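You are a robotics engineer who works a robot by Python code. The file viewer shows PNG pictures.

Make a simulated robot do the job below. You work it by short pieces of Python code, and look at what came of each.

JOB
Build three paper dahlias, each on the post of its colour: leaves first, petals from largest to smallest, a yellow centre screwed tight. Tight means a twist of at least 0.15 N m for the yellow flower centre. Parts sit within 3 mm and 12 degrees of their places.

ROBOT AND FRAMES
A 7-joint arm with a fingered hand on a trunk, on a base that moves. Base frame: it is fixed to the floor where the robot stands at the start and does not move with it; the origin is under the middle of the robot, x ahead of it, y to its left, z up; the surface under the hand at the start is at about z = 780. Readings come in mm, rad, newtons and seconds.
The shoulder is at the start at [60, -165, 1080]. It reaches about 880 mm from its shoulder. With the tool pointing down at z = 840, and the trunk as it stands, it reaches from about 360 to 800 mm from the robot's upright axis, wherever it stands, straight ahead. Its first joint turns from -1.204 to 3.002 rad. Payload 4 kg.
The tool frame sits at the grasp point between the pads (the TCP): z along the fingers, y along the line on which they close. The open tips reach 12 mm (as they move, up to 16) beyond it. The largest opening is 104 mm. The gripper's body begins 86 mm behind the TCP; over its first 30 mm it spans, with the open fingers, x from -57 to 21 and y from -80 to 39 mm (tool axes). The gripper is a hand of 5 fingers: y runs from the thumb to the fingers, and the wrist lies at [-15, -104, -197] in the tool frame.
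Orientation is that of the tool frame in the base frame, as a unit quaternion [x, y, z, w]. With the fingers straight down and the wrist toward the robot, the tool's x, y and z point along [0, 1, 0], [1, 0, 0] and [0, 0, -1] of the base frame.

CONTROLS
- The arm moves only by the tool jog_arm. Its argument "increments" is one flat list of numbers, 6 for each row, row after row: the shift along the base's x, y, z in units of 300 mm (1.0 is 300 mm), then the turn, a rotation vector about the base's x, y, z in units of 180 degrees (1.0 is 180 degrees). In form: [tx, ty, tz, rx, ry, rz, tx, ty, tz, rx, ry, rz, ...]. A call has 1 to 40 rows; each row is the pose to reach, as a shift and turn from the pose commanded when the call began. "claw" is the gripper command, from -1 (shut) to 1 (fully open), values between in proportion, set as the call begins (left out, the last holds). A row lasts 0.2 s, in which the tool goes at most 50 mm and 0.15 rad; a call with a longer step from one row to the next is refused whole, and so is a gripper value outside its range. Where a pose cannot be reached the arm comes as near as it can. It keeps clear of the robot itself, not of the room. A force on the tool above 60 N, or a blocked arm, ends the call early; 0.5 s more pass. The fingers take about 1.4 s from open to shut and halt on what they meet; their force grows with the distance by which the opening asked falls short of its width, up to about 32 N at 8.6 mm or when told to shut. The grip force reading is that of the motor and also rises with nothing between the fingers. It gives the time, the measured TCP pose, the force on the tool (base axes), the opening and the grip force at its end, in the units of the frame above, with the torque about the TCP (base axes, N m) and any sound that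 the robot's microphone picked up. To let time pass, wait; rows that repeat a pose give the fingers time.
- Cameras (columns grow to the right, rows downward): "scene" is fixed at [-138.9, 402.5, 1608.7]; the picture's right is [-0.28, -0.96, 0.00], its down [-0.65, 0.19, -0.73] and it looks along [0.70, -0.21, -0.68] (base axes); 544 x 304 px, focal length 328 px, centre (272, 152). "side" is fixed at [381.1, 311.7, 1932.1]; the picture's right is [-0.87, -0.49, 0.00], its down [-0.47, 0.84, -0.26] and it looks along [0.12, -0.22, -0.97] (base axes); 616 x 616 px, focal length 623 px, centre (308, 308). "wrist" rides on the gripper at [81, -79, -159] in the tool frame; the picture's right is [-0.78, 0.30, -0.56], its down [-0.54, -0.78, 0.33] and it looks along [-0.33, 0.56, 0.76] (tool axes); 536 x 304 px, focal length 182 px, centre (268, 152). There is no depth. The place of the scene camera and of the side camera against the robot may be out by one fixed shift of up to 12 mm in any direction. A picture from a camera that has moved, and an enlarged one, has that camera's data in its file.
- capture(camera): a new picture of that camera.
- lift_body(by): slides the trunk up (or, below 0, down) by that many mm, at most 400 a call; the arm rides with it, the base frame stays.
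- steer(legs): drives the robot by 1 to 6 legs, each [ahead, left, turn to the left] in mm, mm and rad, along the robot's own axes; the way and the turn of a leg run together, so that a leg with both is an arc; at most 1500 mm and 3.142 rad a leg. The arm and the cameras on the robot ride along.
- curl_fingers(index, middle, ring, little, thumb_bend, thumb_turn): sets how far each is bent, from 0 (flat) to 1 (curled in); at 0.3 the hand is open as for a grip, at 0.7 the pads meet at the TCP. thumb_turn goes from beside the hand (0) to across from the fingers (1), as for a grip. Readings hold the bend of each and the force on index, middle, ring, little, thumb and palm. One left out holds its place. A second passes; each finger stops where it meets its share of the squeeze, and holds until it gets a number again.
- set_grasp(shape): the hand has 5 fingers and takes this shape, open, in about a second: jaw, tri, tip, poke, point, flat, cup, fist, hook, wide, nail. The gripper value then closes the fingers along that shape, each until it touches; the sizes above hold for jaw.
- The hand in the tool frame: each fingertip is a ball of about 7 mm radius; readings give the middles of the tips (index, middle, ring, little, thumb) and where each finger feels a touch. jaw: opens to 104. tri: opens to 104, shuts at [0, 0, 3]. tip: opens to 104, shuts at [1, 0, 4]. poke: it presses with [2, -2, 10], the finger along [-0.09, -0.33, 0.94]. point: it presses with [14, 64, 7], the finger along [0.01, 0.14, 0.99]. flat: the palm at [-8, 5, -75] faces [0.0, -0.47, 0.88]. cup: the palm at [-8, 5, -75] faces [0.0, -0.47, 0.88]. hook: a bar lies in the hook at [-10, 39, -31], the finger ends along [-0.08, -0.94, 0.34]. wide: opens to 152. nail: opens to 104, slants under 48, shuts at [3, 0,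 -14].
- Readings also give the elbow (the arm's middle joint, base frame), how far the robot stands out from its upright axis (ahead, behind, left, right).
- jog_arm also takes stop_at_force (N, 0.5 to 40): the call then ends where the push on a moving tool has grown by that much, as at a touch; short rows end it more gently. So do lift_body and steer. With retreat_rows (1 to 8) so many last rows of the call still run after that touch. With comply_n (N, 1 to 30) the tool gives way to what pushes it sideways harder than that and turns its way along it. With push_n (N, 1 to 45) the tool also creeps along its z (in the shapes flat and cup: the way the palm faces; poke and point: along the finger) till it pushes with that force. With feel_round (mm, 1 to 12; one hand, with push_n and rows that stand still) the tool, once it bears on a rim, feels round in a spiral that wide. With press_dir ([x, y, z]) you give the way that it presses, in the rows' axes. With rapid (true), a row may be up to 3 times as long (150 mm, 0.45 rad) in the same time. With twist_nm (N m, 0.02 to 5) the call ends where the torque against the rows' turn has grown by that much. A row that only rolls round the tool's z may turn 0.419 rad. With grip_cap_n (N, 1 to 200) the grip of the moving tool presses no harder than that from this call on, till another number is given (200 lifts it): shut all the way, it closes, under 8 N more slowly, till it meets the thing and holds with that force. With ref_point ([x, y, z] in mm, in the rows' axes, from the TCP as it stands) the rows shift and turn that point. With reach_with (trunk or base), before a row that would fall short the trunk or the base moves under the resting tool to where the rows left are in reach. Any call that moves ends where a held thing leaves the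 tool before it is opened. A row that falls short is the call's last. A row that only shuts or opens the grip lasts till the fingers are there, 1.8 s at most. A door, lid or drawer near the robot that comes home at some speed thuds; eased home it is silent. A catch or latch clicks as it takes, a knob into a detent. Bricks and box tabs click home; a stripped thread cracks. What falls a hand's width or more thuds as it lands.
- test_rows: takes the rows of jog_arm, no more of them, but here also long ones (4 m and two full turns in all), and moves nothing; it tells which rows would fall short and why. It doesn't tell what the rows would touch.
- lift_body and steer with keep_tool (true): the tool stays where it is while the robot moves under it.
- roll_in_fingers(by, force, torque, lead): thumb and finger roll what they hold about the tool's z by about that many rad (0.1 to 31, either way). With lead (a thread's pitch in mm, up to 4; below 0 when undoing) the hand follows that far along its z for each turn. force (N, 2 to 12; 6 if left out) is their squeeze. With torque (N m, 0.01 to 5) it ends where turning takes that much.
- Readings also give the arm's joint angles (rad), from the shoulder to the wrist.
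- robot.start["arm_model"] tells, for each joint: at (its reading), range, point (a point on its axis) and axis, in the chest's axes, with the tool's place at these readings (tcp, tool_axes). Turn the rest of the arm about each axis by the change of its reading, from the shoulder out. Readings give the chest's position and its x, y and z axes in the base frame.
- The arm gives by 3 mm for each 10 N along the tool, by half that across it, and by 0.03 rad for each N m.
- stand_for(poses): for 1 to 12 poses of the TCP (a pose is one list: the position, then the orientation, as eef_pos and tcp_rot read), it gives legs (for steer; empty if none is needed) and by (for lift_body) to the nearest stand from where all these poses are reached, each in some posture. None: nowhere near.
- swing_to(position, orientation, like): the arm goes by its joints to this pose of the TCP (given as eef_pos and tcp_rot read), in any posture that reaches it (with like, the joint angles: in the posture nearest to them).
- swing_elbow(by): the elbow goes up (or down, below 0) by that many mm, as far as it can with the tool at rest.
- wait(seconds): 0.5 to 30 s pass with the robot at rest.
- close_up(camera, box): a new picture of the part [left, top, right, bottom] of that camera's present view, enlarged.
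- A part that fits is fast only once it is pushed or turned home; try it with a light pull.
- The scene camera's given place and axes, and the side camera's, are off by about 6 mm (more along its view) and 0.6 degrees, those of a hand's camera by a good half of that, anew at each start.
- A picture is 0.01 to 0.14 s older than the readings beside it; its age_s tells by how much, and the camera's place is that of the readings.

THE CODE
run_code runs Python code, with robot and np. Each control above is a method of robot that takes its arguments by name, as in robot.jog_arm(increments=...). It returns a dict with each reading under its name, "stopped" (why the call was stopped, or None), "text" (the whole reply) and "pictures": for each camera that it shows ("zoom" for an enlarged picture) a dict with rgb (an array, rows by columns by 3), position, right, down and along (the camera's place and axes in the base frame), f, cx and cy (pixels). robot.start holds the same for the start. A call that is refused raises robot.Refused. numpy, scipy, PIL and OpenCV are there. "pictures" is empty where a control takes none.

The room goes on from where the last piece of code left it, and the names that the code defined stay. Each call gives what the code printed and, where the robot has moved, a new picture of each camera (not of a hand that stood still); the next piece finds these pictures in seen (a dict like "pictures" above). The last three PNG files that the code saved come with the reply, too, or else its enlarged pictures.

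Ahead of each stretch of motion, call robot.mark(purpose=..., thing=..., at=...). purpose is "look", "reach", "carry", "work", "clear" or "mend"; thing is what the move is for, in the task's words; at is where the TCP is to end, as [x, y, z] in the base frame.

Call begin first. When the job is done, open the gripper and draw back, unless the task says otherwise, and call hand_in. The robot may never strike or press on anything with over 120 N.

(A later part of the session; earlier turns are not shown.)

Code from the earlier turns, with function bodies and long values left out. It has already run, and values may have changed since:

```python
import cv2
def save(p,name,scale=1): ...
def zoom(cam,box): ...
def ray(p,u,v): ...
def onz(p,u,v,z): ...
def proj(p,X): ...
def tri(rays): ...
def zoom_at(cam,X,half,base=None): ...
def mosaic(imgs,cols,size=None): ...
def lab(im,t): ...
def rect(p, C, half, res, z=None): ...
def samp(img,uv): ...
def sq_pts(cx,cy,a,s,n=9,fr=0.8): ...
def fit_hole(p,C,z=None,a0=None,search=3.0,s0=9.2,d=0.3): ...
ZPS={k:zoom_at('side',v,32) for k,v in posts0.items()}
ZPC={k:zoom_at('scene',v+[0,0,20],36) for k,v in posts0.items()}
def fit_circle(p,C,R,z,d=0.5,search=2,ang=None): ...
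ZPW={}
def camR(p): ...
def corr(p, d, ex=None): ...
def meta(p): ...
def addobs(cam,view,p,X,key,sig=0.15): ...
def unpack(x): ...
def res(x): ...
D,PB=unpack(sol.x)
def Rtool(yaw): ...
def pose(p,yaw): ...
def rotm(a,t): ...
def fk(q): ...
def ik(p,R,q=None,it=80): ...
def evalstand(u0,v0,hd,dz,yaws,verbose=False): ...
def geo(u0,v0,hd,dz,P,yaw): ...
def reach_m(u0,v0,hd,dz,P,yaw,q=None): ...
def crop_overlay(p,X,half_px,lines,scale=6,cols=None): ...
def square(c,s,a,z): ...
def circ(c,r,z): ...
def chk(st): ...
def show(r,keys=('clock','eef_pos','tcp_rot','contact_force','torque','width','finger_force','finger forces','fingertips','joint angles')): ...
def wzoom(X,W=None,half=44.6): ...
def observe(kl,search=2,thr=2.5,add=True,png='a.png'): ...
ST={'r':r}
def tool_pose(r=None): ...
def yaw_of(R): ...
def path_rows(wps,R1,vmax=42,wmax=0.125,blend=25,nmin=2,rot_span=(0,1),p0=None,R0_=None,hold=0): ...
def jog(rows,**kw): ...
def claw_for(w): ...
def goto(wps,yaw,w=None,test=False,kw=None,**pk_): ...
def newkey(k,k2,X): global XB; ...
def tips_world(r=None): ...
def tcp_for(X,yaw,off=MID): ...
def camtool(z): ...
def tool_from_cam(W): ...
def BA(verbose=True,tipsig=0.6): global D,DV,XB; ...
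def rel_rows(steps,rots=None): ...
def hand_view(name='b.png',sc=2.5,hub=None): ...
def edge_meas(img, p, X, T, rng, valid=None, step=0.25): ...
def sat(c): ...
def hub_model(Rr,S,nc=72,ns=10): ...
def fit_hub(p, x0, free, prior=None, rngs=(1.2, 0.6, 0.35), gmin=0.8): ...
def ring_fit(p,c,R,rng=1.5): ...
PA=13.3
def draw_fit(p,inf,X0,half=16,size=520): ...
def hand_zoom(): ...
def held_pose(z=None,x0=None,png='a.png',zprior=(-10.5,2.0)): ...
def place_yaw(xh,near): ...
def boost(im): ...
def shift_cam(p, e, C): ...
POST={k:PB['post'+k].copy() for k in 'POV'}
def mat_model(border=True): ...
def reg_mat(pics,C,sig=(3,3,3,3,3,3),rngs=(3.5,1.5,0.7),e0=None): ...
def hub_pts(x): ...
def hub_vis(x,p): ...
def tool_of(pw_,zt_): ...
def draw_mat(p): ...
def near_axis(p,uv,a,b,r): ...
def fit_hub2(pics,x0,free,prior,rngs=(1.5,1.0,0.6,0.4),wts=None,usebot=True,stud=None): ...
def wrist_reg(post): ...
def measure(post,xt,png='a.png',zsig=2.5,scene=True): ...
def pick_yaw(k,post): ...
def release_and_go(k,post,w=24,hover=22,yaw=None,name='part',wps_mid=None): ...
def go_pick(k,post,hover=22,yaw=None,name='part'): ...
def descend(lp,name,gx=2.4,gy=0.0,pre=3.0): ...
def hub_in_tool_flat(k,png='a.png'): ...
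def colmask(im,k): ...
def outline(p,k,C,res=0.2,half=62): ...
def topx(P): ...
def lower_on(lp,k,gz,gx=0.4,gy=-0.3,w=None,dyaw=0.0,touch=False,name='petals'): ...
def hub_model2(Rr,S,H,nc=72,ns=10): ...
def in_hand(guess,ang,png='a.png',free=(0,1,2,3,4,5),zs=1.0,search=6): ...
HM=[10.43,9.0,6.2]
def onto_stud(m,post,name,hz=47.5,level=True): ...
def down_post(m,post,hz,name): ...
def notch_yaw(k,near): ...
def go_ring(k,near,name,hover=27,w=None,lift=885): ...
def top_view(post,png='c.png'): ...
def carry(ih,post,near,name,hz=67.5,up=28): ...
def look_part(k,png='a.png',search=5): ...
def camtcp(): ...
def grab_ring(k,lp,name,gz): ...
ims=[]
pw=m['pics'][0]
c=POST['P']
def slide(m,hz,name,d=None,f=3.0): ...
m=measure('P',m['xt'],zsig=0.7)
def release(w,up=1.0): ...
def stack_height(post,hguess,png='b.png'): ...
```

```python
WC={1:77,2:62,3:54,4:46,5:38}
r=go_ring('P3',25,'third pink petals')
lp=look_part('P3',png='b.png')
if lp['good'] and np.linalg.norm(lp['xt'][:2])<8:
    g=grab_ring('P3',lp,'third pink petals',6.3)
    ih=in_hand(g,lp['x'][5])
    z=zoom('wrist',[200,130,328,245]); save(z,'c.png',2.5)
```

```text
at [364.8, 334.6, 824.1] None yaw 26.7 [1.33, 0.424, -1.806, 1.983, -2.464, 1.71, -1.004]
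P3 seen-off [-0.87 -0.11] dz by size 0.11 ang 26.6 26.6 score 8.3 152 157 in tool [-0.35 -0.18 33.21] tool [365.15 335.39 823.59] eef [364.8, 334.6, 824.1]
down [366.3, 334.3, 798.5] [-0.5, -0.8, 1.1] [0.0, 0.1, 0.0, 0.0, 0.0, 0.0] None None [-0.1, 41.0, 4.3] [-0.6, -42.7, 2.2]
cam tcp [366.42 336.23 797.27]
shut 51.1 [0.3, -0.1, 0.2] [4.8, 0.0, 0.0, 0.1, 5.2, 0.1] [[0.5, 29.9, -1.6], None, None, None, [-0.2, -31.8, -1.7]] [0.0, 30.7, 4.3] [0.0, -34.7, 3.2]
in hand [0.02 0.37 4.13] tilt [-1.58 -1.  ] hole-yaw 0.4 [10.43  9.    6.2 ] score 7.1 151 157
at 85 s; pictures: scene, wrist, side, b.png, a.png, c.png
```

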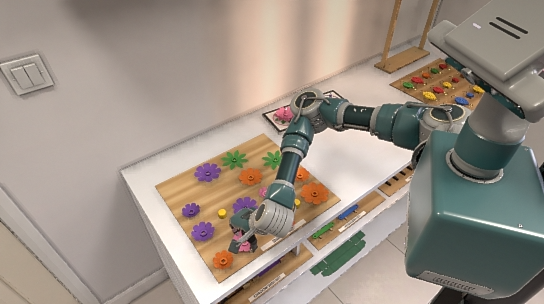

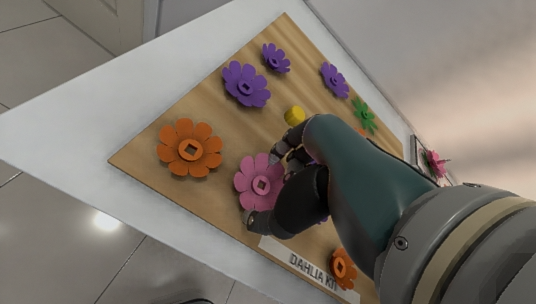

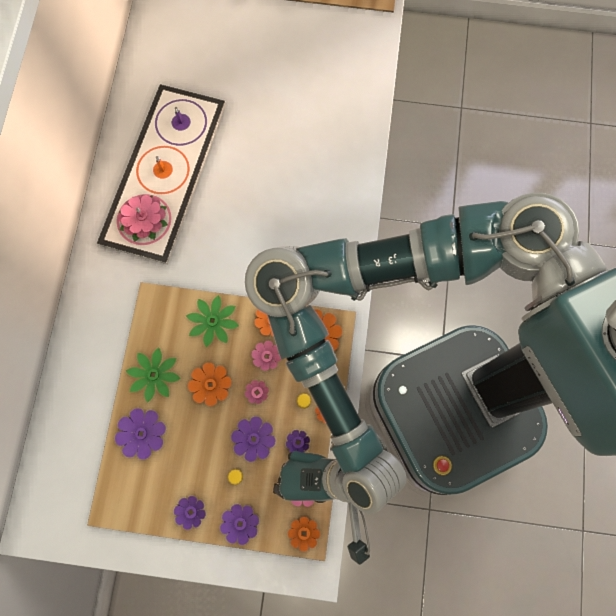

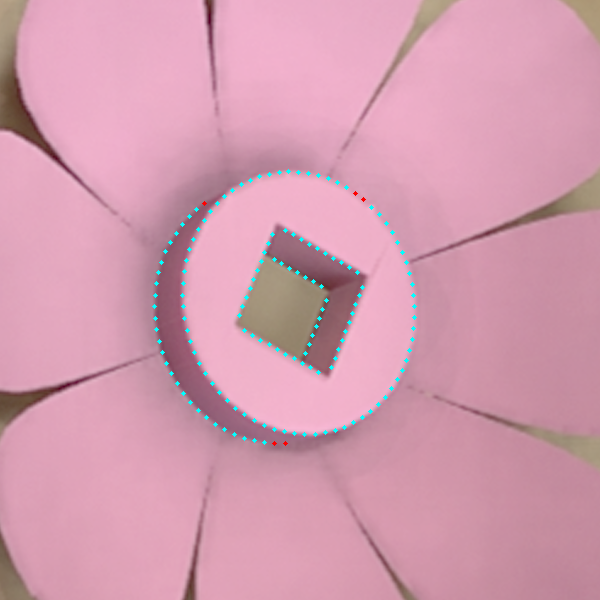

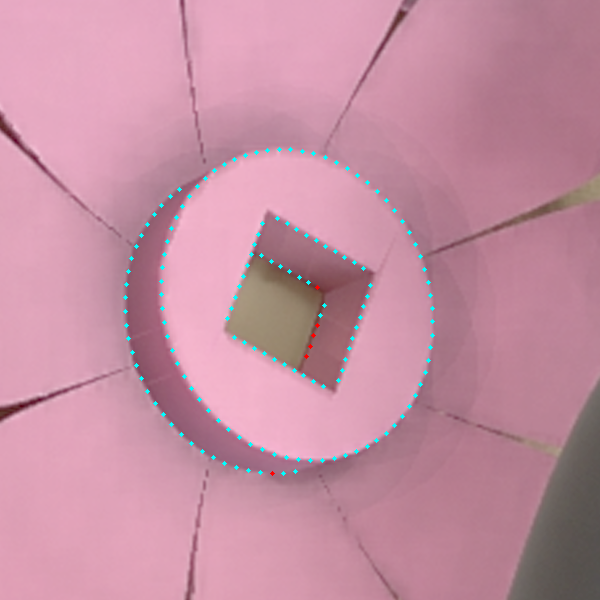

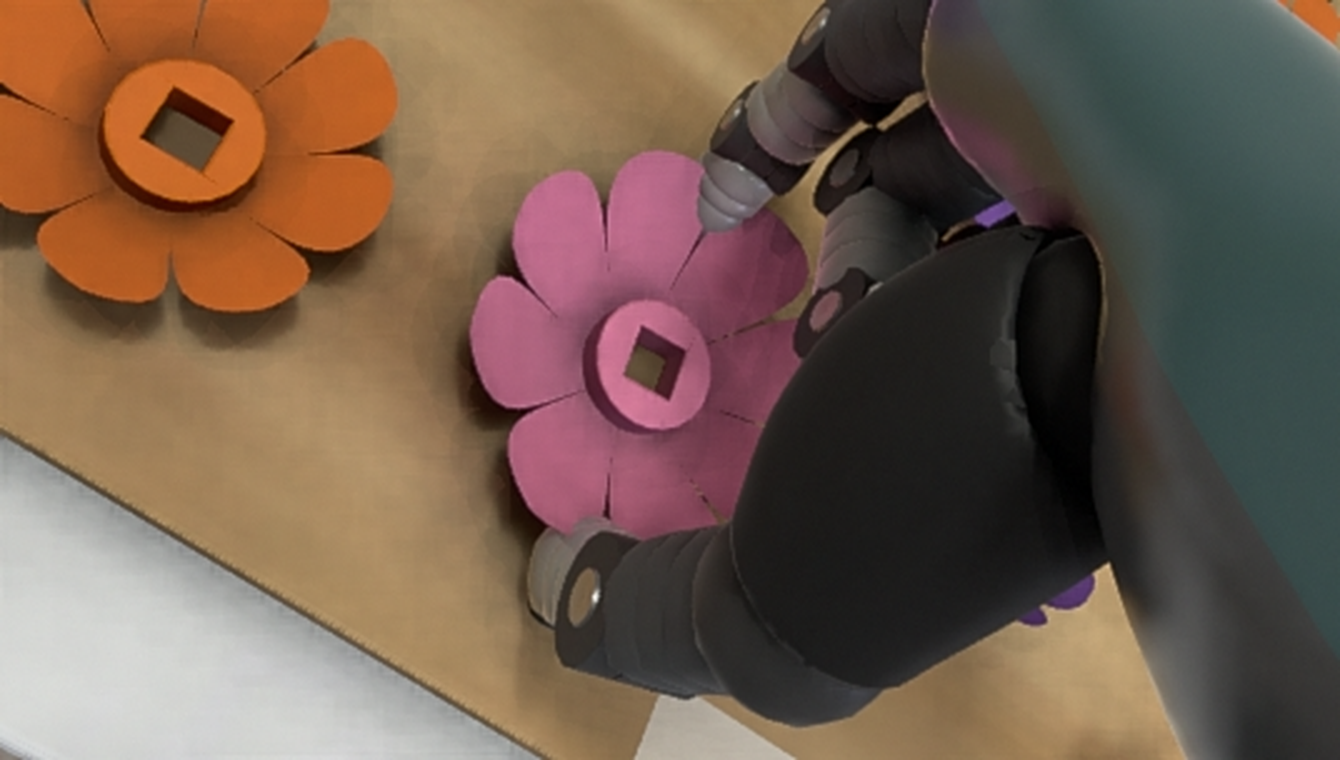

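```python
def down_post(m,post,hz,name,f=3.0):
    off=m['off']; d=np.r_[-off[:2],0]; dz=off[2]-hz; gap=max(off[2]-6.6-39.5,0.6)
    zz=[0.1*gap,0.45*gap,0.9*gap,gap+1.0,gap+2.5]; zz=[z_ for z_ in zz if z_<dz-0.5]+([] if dz>gap+3 else [dz])
    v=3.0
    while zz[-1]<dz-0.01:
        rem=dz-zz[-1]; zz.append(zz[-1]+(rem if rem<2.2 else min(v,max(rem*0.55,1.5)))); v=min(v+1.5,4.9)
    robot.mark(purpose='carry',thing=name,at=[float(v) for v in m['tp']+d-[0,0,dz]])
    r=jog(rel_rows([d+[0,0,-h] for h in zz]),stop_at_force=f)
    print('down post',r['stopped'],r['contact_force'],r['finger forces'],r['width']); return r
def place(ih,post,near,name,hz,hstud=48.0):
    global m
    xt=carry(ih,post,near,name)
    if xt is None or ST['r']['stopped']: return False
    m=measure(post,xt,png='a.png')
    if np.linalg.norm(m['off'][:2])>7 or abs(m['off'][2]-67)>5 or np.degrees(np.linalg.norm(m['x'][3:5]))>10: print('CHECK'); return False
    xt=onto_stud(m,post,name,hz=hstud)
    m=measure(post,xt,zsig=0.7,png='b.png')
    if ST['r']['stopped'] or np.linalg.norm(m['off'][:2])>2.2: print('CHECK'); return False
    down_post(m,post,hz,name)
    m=measure(post,m['xt'],zsig=0.7,png='c.png')
    return True
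ok=place(ih,'P',13,'third pink petals onto the pink post',35.0)
```

```text
over post [883.8, 45.9, 865.5] None 50.6 [4.7, 0.1, 0.0, 0.1, 4.9, 0.0] yaw 12.9 [1.438, 1.384, -1.756, 1.311, -2.059, 0.796, -2.187]
reg [ 0.63 -0.73 -1.67 -0.68 -3.38  2.05] 402 [ 0.49 -0.48 -0.72 -0.   -0.    0.  ] 560 tool [886.35  46.91 864.04] 13.0
hub-post [-1.77  1.71 69.56] tilt [-2.02 -1.03] dang -0.5 [(145, 156), (105, 156)] in tool [0.25 0.59 3.41]
on stud None [-0.2, -0.9, -0.1] [4.7, 0.0, 0.1, 0.0, 4.9, 0.1]
reg [ 0.59 -0.67 -0.37 -1.42 -0.21  3.72] 328 [ 0.53 -0.49 -0.75 -0.   -0.    0.  ] 565 tool [888.65  45.61 841.2 ] 13.0
hub-post [ 0.64  0.34 46.35] tilt [-0.94  0.59] dang -1.9 [(108, 120), (73, 117)] in tool [0.04 0.73 3.78]
down post None [0.5, -0.6, 0.4] [4.5, 0.0, 0.1, 0.1, 4.9, 0.0] 50.3
reg [ 1.47  0.7  -0.58 -1.68 -0.49  2.32] 288 [ 0.48 -0.47 -0.76 -0.   -0.    0.  ] 560 tool [887.54  45.01 829.78] 13.0
hub-post [-0.75  0.12 35.85] tilt [ 0.62 -1.44] dang -1.7 [(80, 89), (52, 91)] in tool [0.5  0.53 2.88]
at 94 s; pictures: scene, wrist, side, a.png, b.png, c.png
```

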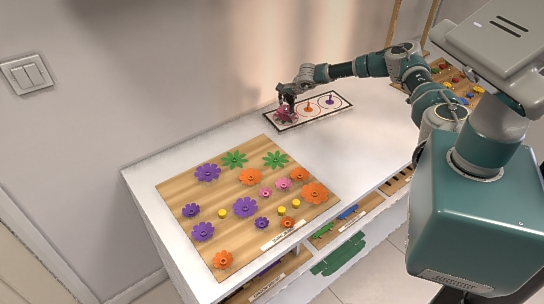

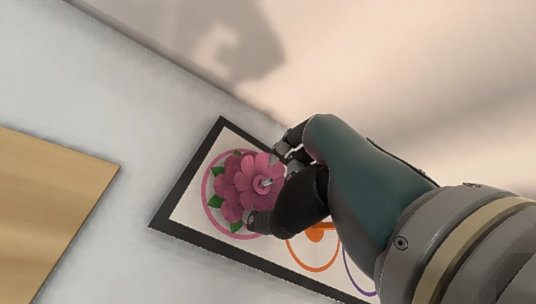

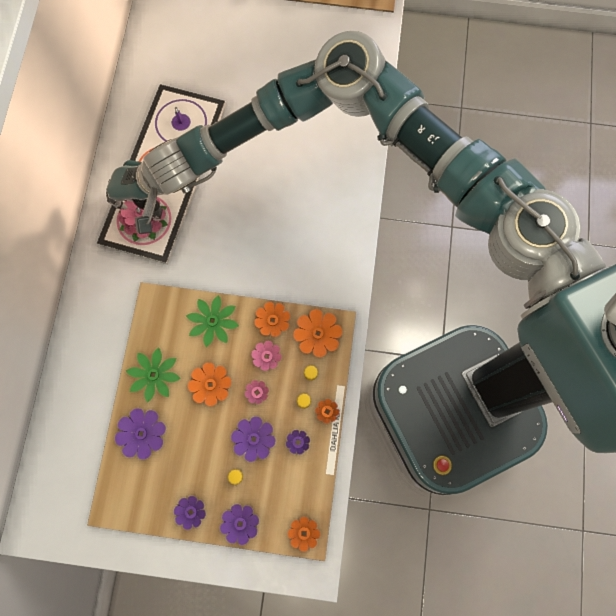

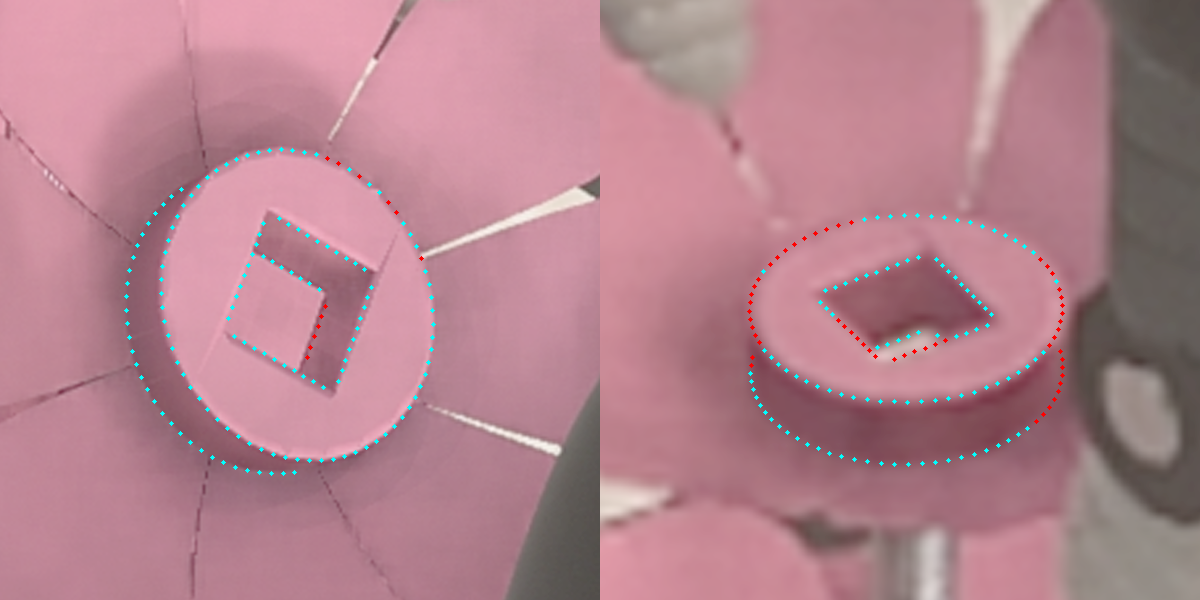

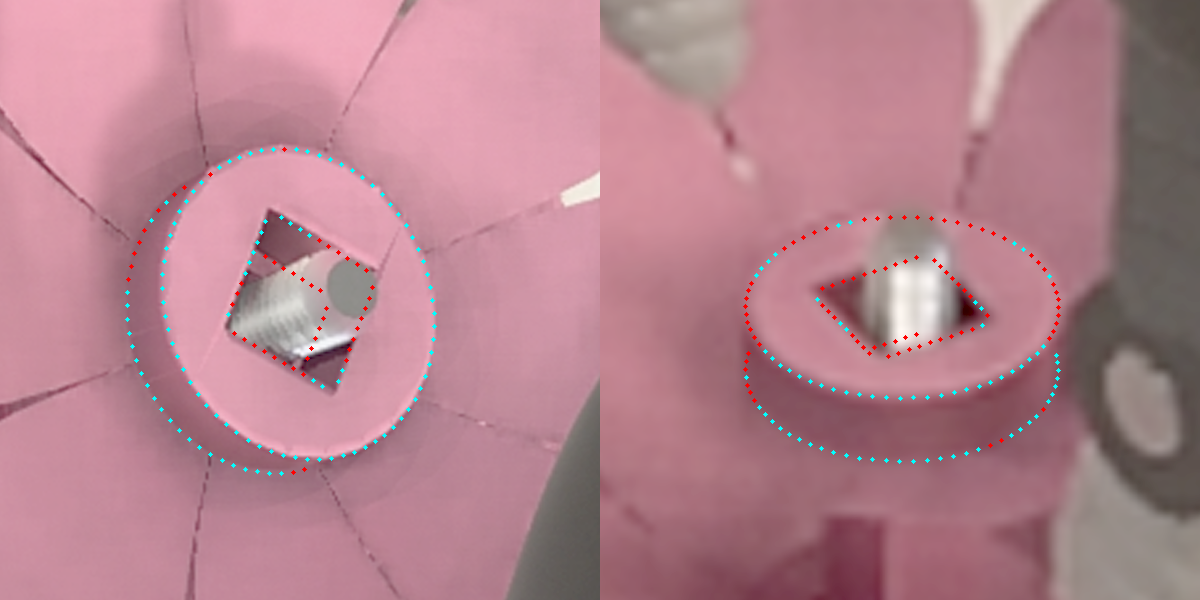

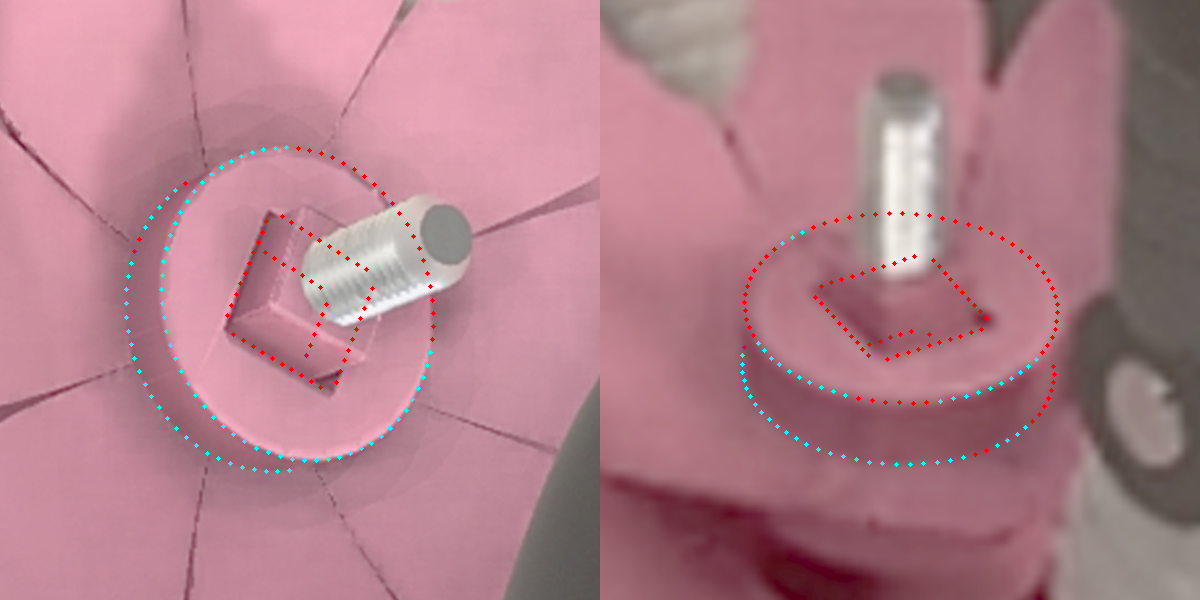

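```python
release(66)
h=stack_height('P',27.6,png='c.png')
if h<29.5:
    r=go_ring('P4',-2,'fourth pink petals')
    lp=look_part('P4',png='b.png')
    if lp['good'] and np.linalg.norm(lp['xt'][:2])<8:
        g=grab_ring('P4',lp,'fourth pink petals',8.0)
        ih=in_hand(g,lp['x'][5])
```

```text
open 63.8 [-0.6, 0.2, -1.1] None [0.0, 0.1, 0.0, 0.0, 0.0, 0.1] [0.9, 40.9, 2.8] [0.3, -40.9, 2.7]
stack top [-0.21  0.27 28.01] 80 89
at [539.9, 166.3, 826.6] None yaw -1.5 [1.321, 1.04, -1.827, 2.182, -2.468, 1.674, -0.876]
P4 seen-off [-0.01  0.3 ] dz by size 0.47 ang 21.0 21.0 score 7.6 151 157 in tool [-3.43 -1.15 34.85] tool [541.71 168.09 825.23] eef [539.9, 166.3, 826.6]
down [538.1, 161.4, 797.2] [-0.8, -0.2, 0.5] [0.4, 0.1, 0.0, 0.1, 0.1, 0.1] [[3.0, 40.6, 12.2], None, None, None, None] None [-0.6, 36.8, 3.8] [-0.1, -37.9, 2.2]
cam tcp [539.74 162.08 797.27]
shut 29.2 [-0.5, -0.1, 0.0] [2.6, 1.3, 0.0, 0.0, 2.3, 0.1] [[0.1, 27.5, -20.3], [-4.5, 29.9, -29.0], None, None, [0.2, -17.9, -6.1]] [0.9, 17.1, 2.7] [1.2, -19.9, 1.5]
in hand [ 4.21 -6.39  9.17] tilt [  6.17 -14.72] hole-yaw 29.9 [10.43  9.    6.2 ] score 1.1 53 85
at 103 s; pictures: scene, wrist, side, c.png, b.png, a.png
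```

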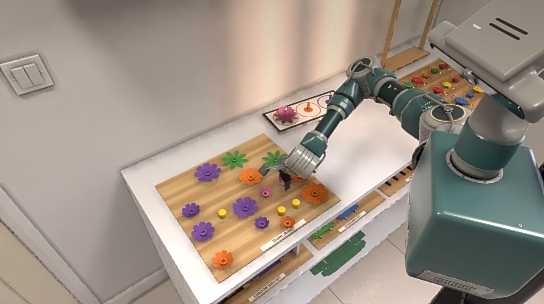

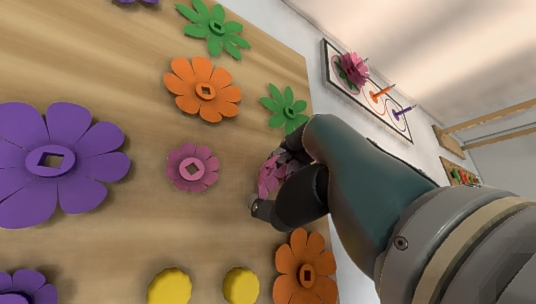

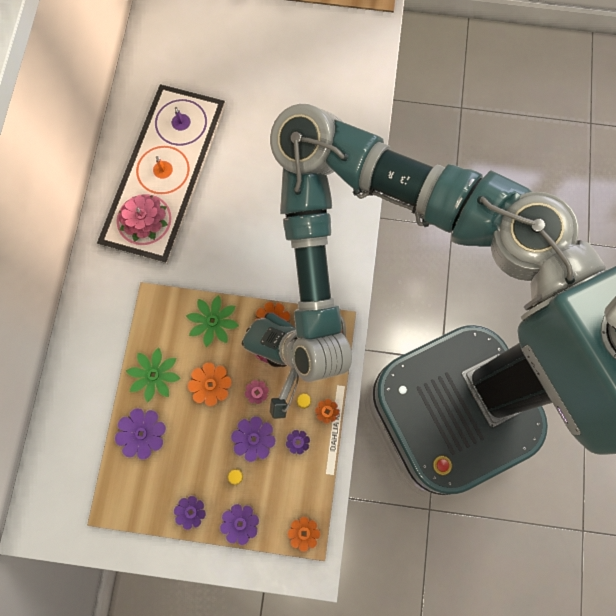

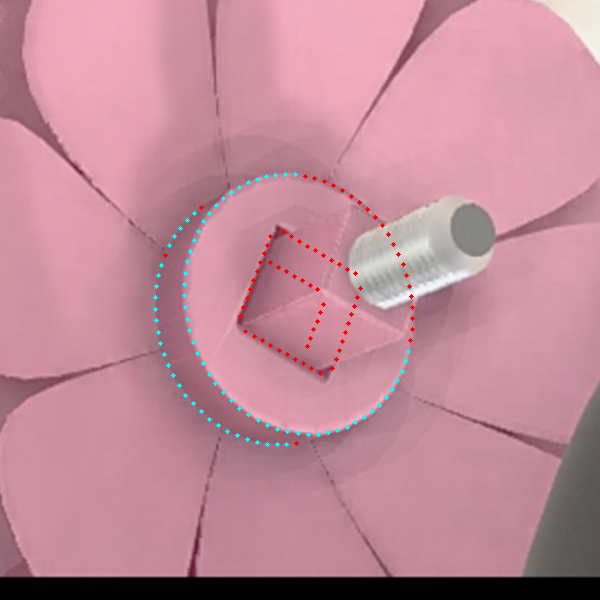

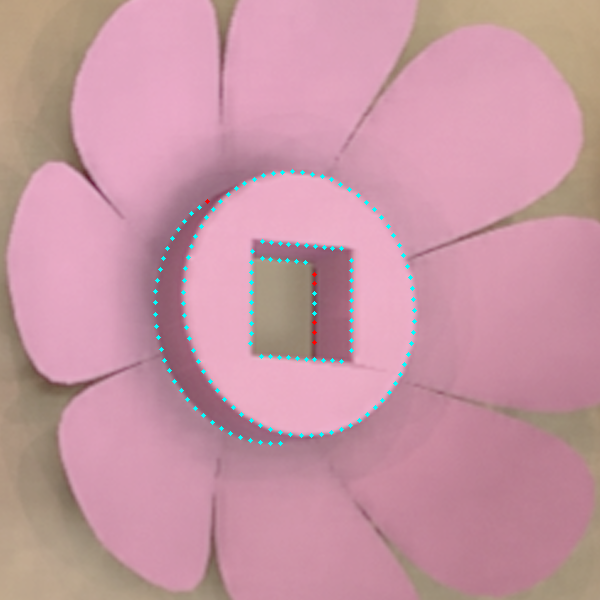

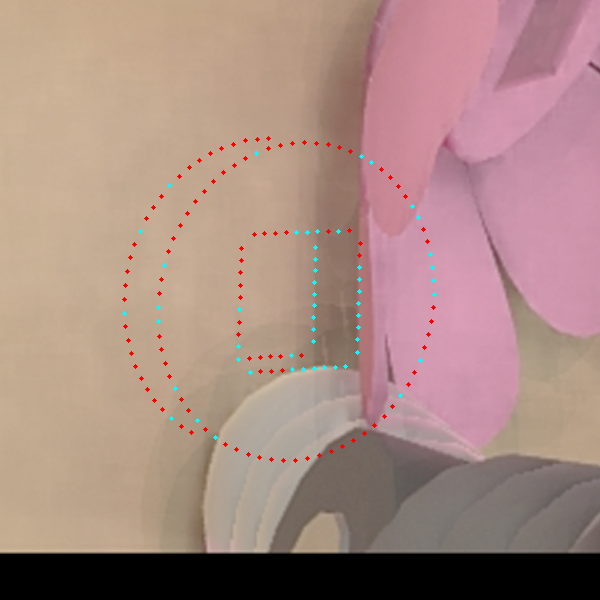

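```python
z=zoom('wrist',[235,135,325,225]); save(boost(z['rgb']),'a.png',3)
save(zoom_at('scene',PB['P4']+[0,0,20],24),'b.png',2)
print(ST['r']['text'])
```

```text
clock: 103.1
eef_pos: [538.0, 161.4, 797.1]
tcp_rot: [0.715, 0.699, 0.0, -0.003]
contact_force: [-0.5, -0.1, 0.0]
mean force: [0.17, -0.1, 0.75]
torque: [-0.01, 0.03, -0.01]
width: 29.2
finger_force: 2.8
shape: tip
bend: [0.63, 1.0, 1.0, 1.0, 0.58, 1.0]
finger forces: [2.6, 1.3, 0.0, 0.0, 2.3, 0.1]
fingertips: [[0.9, 17.1, 2.7], [-8.5, -3.1, -57.1], [-25.5, -6.6, -63.7], [-37.2, -7.4, -69.1], [1.2, -19.9, 1.5]]
touch: [[0.1, 27.5, -20.3], [-4.5, 29.9, -29.0], -, -, [0.2, -17.9, -6.1]]
joint angles: [1.312, 1.028, -1.899, 2.157, -2.512, 1.621, -0.84]
elbow: [589.6, -103.7, 1119.9]
joints allow a turn about the tool's z of: [4.538, -1.396]
trunk travel left (down, up): [-672.0, 238.0]
robot x, y, heading: [82.3, -44.2, 0.965]
stands out: [471.0, 240.0, 240.0, 521.0]
chest position: [88.3, -46.5, 1173.4]
chest axes: [[0.5724, 0.82, -0.002], [-0.82, 0.5724, 0.003], [0.0036, -0.0001, 1.0]]
at 103 s; pictures: a.png, b.png
```

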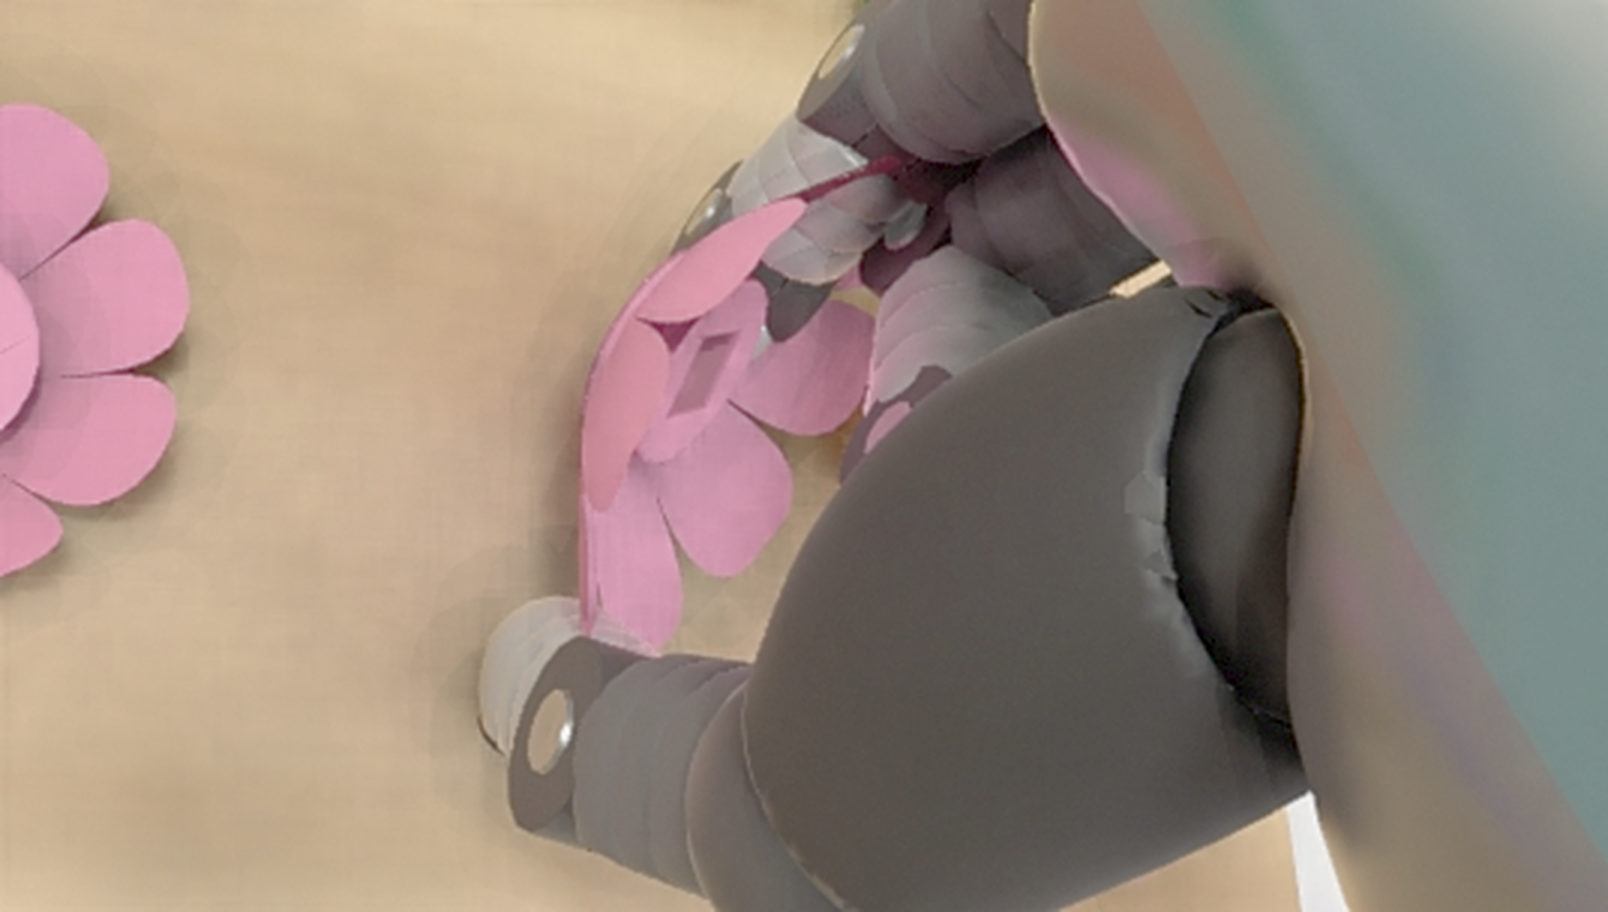

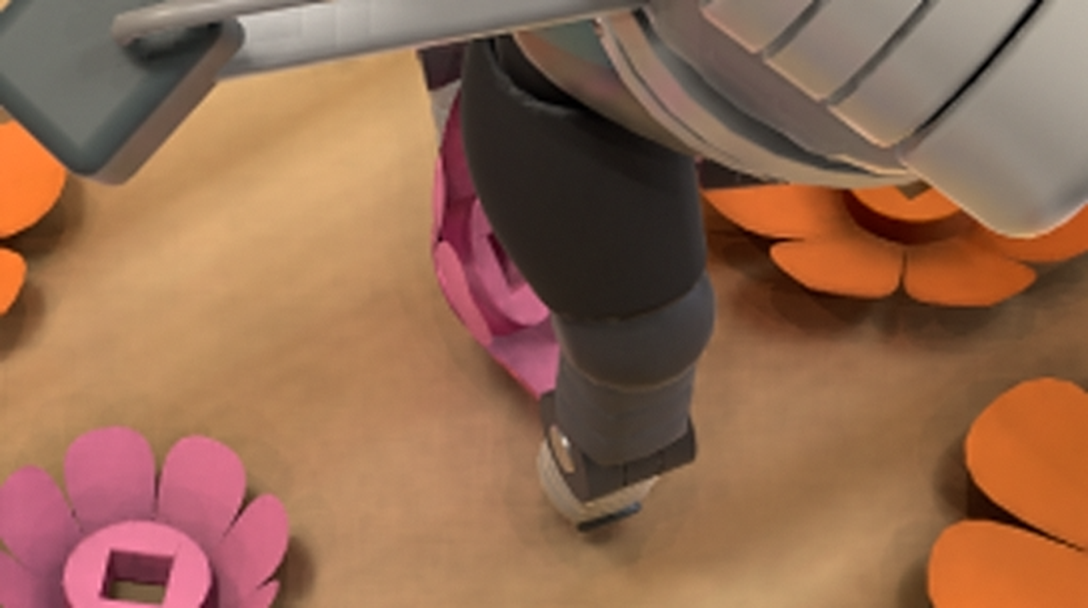

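```python
robot.mark(purpose='mend',thing='fourth pink petals',at=[538,161.5,797.5])
r=jog(rel_rows([[0,0,0.5]]*3),claw=claw_for(42)); show(r,('width','finger forces','touch','fingertips'))
z=zoom('wrist',[220,135,325,225]); save(boost(z['rgb']),'a.png',2)
```

```text
stopped: None
  width 41.5
  finger forces [0.0, 0.1, 0.0, 0.0, 0.0, 0.0]
  fingertips [[1.5, 27.3, 3.5], [-8.3, -4.0, -48.4], [-23.4, -7.5, -55.2], [-35.7, -7.8, -61.8], [0.2, -28.7, 3.2]]
at 105 s; pictures: scene, wrist, side, a.png
```

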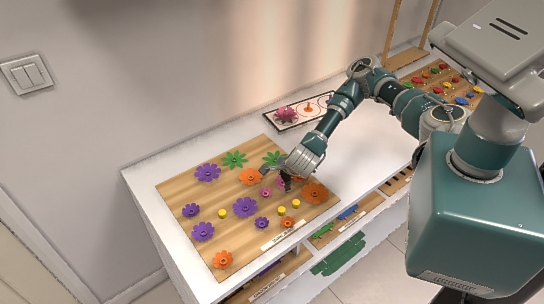

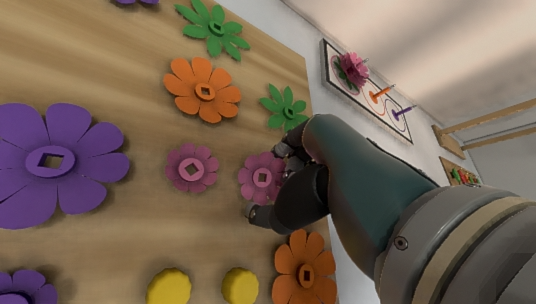

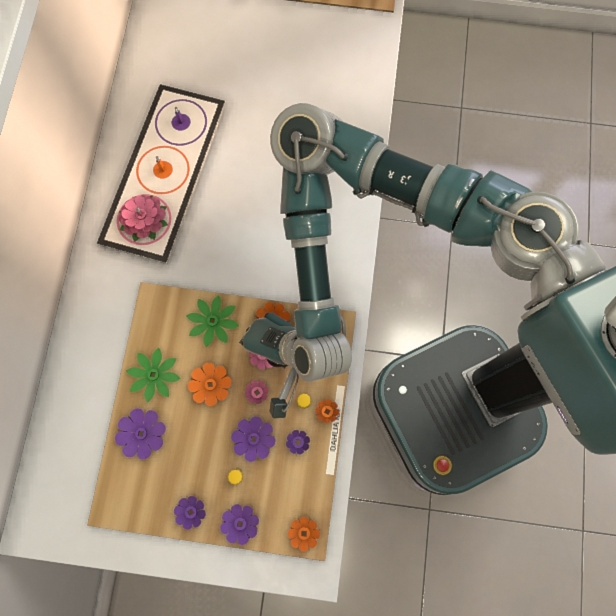

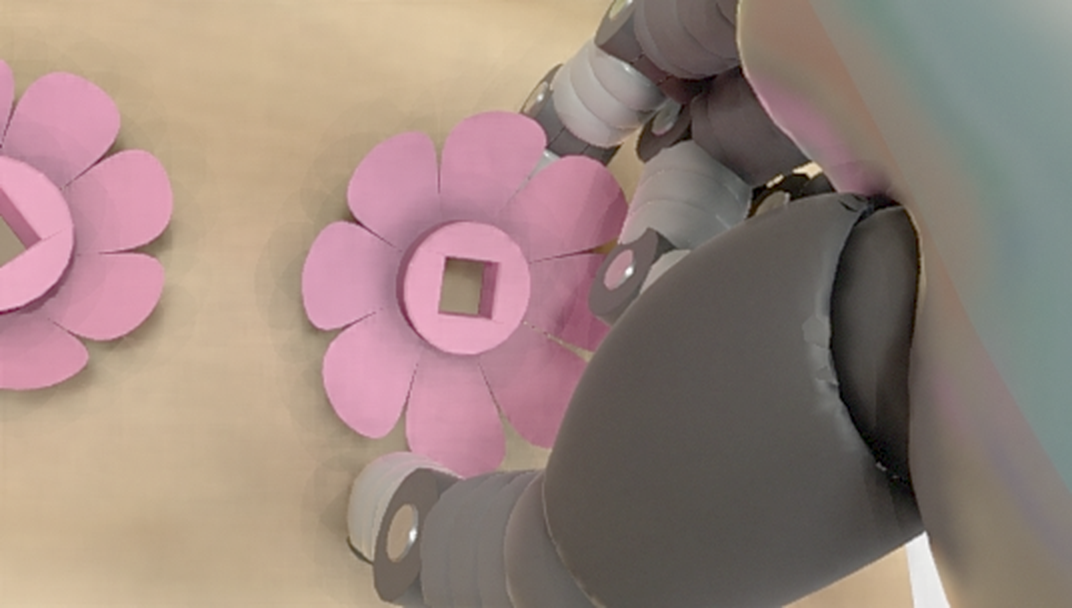

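```python
r=jog(rel_rows([[0,0,0.5],[0,0,1],[0,0,1],[0,0,1]]),claw=claw_for(64)); show(r,('width','finger forces','touch','fingertips'))
ih=in_hand([0,5,8],np.radians(21),search=9,zs=2)
lp=look_part('P4',png=None,search=10)
z=zoom('wrist',[220,135,325,225]); save(boost(z['rgb']),'b.png',2)
```

```text
stopped: None
  width 67.3
  finger forces [0.0, 0.0, 0.1, 0.0, 0.0, 0.0]
  fingertips [[0.2, 39.0, 4.8], [-8.3, -4.0, -48.4], [-23.4, -7.5, -55.2], [-35.7, -7.8, -61.8], [0.0, -39.6, 3.6]]
in hand [1.9  9.6  6.45] tilt [-0.84 -2.67] hole-yaw 20.0 [10.43  9.    6.2 ] score 7.5 151 158
P4 seen-off [12.2  -1.44] dz by size 3.29 ang 18.5 21.0 score 7.3 119 157 in tool [ 1.15 10.51  8.13] tool [542.08 162.16 798.55] eef [540.3, 162.0, 798.4]
at 106 s; pictures: scene, wrist, side, a.png, b.png
```

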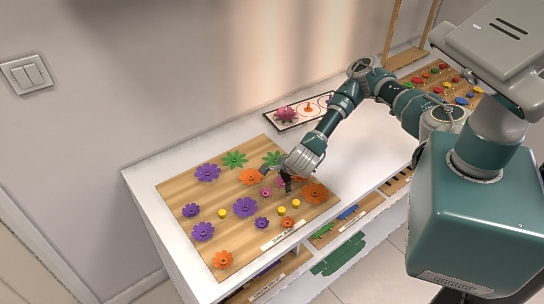

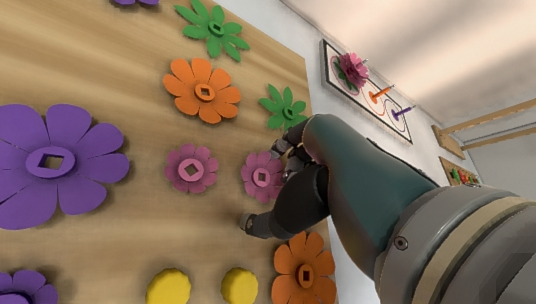

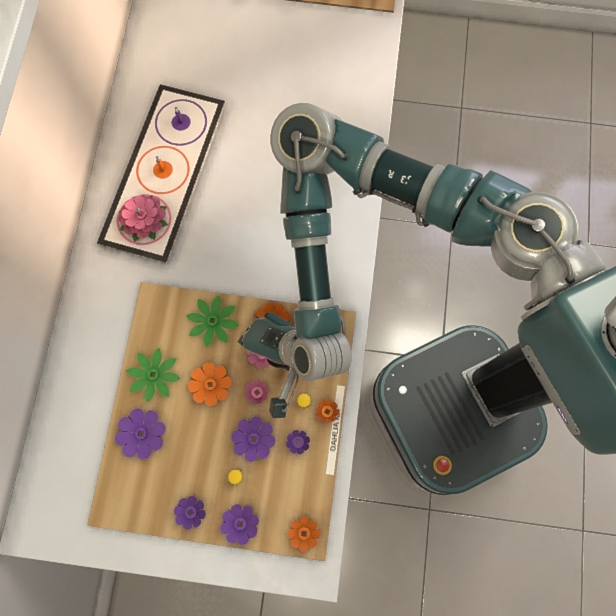

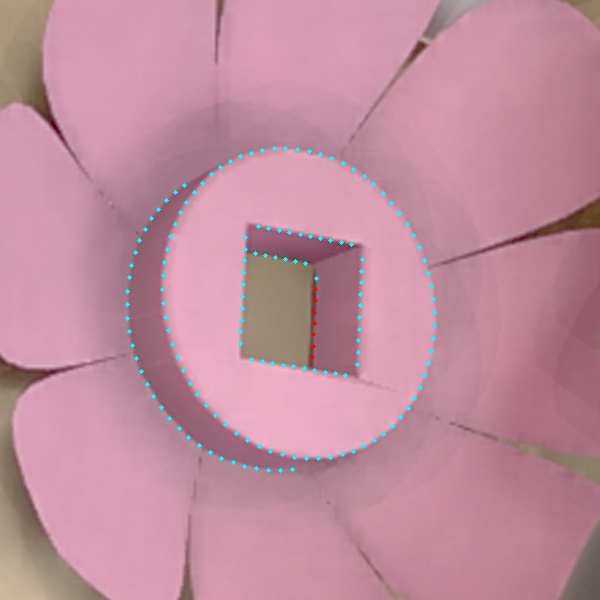

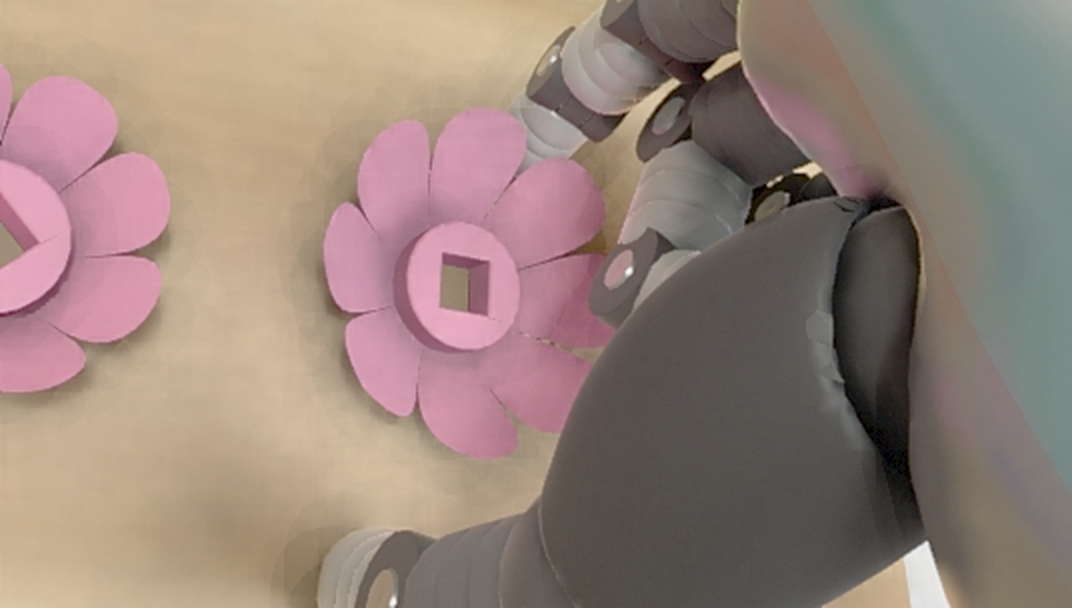

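```python
d=lp['tR']@np.array([1.6,9.6,-1.5])
robot.mark(purpose='mend',thing='fourth pink petals',at=[float(v) for v in lp['tp']+d])
r=jog(rel_rows([d*0.4,d*0.85,d],[[0,0,np.radians(-2.5)*f] for f in (.4,.85,1)]))
ih=in_hand([0,0,8.5],np.radians(18.5),zs=2,png=None)
r=jog(rel_rows([[0,0,0]]*4),claw=claw_for(44),grip_cap_n=4); show(r,('width','finger_force','contact_force','finger forces','touch','fingertips'))
ih=in_hand([0,0,8],np.radians(18.5),zs=2)
z=zoom('wrist',[220,135,325,225]); save(boost(z['rgb']),'b.png',2)
```

```text
in hand [-0.1  -0.35  8.75] tilt [0.05 0.54] hole-yaw 22.2 [10.43  9.    6.2 ] score 7.6 150 158
stopped: stopped in row 3: the held thing left the tool; the commanded pose is now the measured one
  width 44.8
  finger_force 0.0
  contact_force [-0.1, 1.2, -0.2]
  finger forces [0.0, 0.1, 0.0, 0.0, 0.1, 0.0]
  fingertips [[0.2, 29.4, 3.9], [-8.5, -3.3, -47.1], [-25.2, -7.6, -54.9], [-37.2, -8.9, -61.5], [-0.1, -30.5, 3.1]]
in hand [0.6  6.37 5.34] tilt [ -4.36 -21.23] hole-yaw 23.1 [10.43  9.    6.2 ] score 6.3 146 147
at 109 s; pictures: scene, wrist, side, a.png, b.png
```

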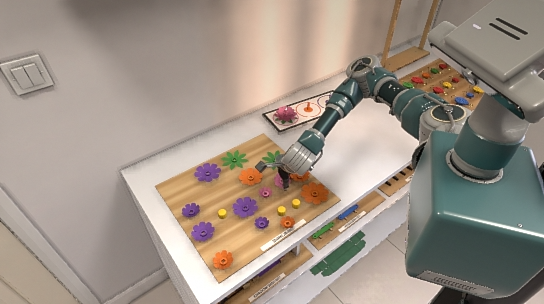

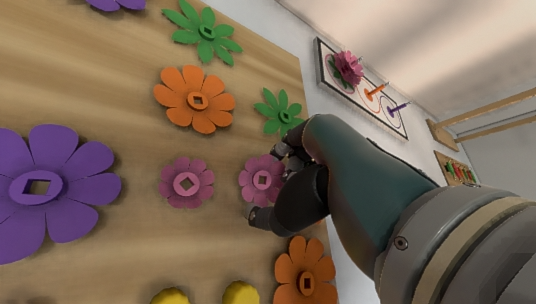

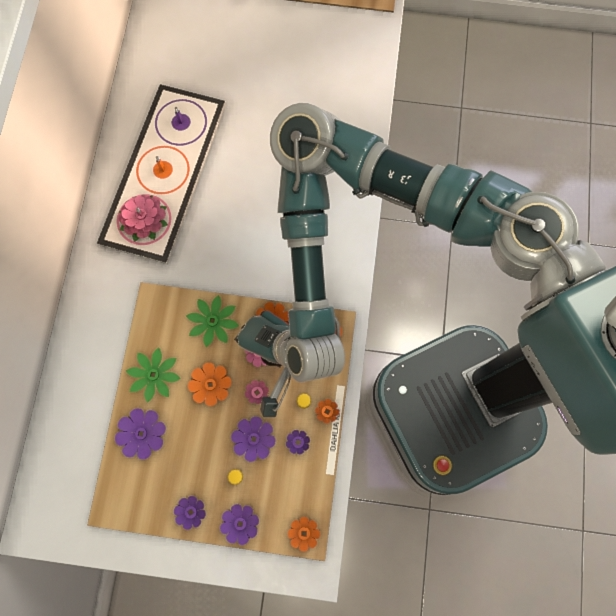

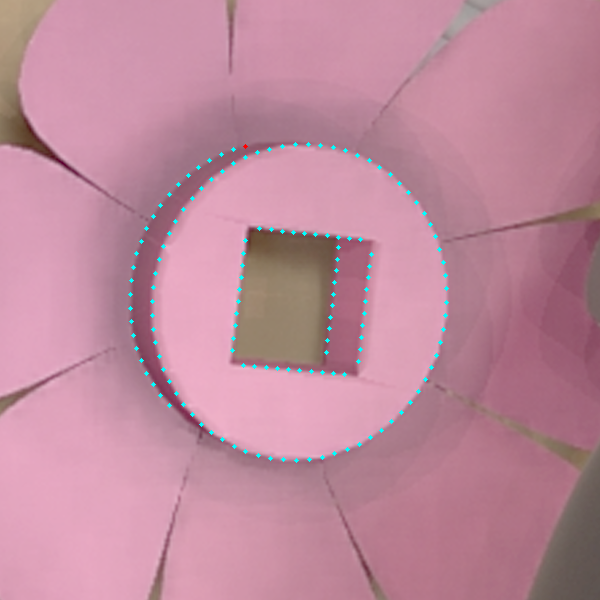

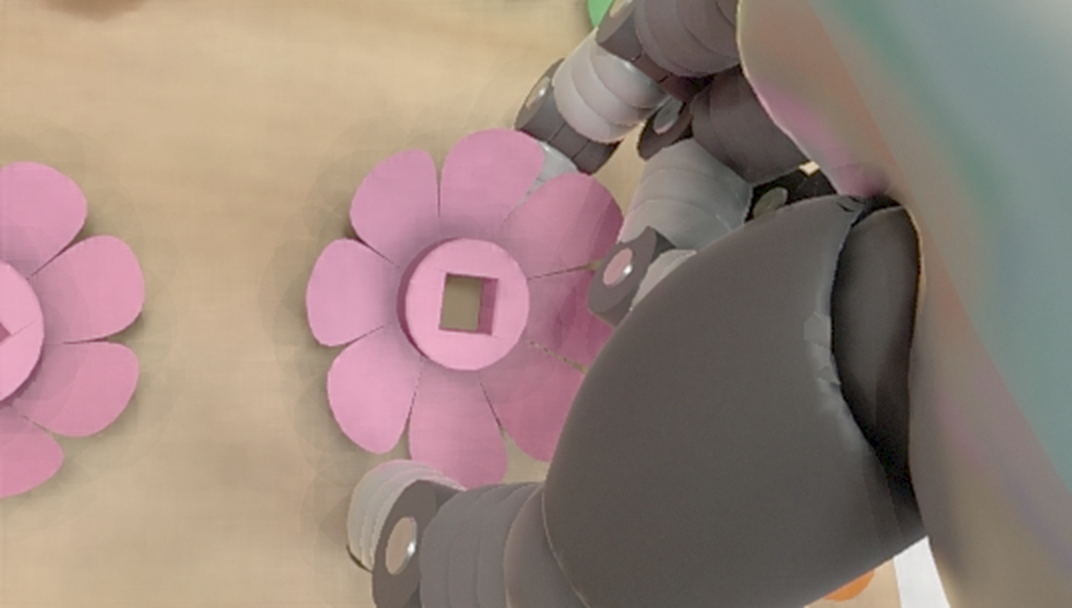

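```python
zt=camtool(z); print(z['f'],z['rgb'].shape)
def onx(p,u,v,x):
    o,d=ray(p,u,v); return o+d*(x-o[0])/d[0]
for name,uv in (('index DIP',(540,95)),('thumb IP',(403,545))):
    for x in (7,9): print(name,x,onx(zt,uv[0]/2,uv[1]/2,x))
print(ST['r']['bend'],ST['r']['fingertips'])
save(zoom_at('scene',PB['P4']+[8,0,20],24),'b.png',2)
save(zoom_at('side',PB['P4']+[8,0,20],30),'c.png')
```

```text
616.0 (304, 536, 3)
index DIP 7 [ 7.   39.83 -6.76]
index DIP 9 [  9.    36.47 -11.05]
thumb IP 7 [  7.   -37.36 -14.18]
thumb IP 9 [  9.   -38.51 -18.25]
[0.53, 0.93, 0.95, 0.96, 0.53, 1.0] [[0.2, 29.4, 3.9], [-8.5, -3.3, -47.1], [-25.2, -7.6, -54.9], [-37.2, -8.9, -61.5], [-0.1, -30.5, 3.1]]
at 109 s; pictures: b.png, c.png
```

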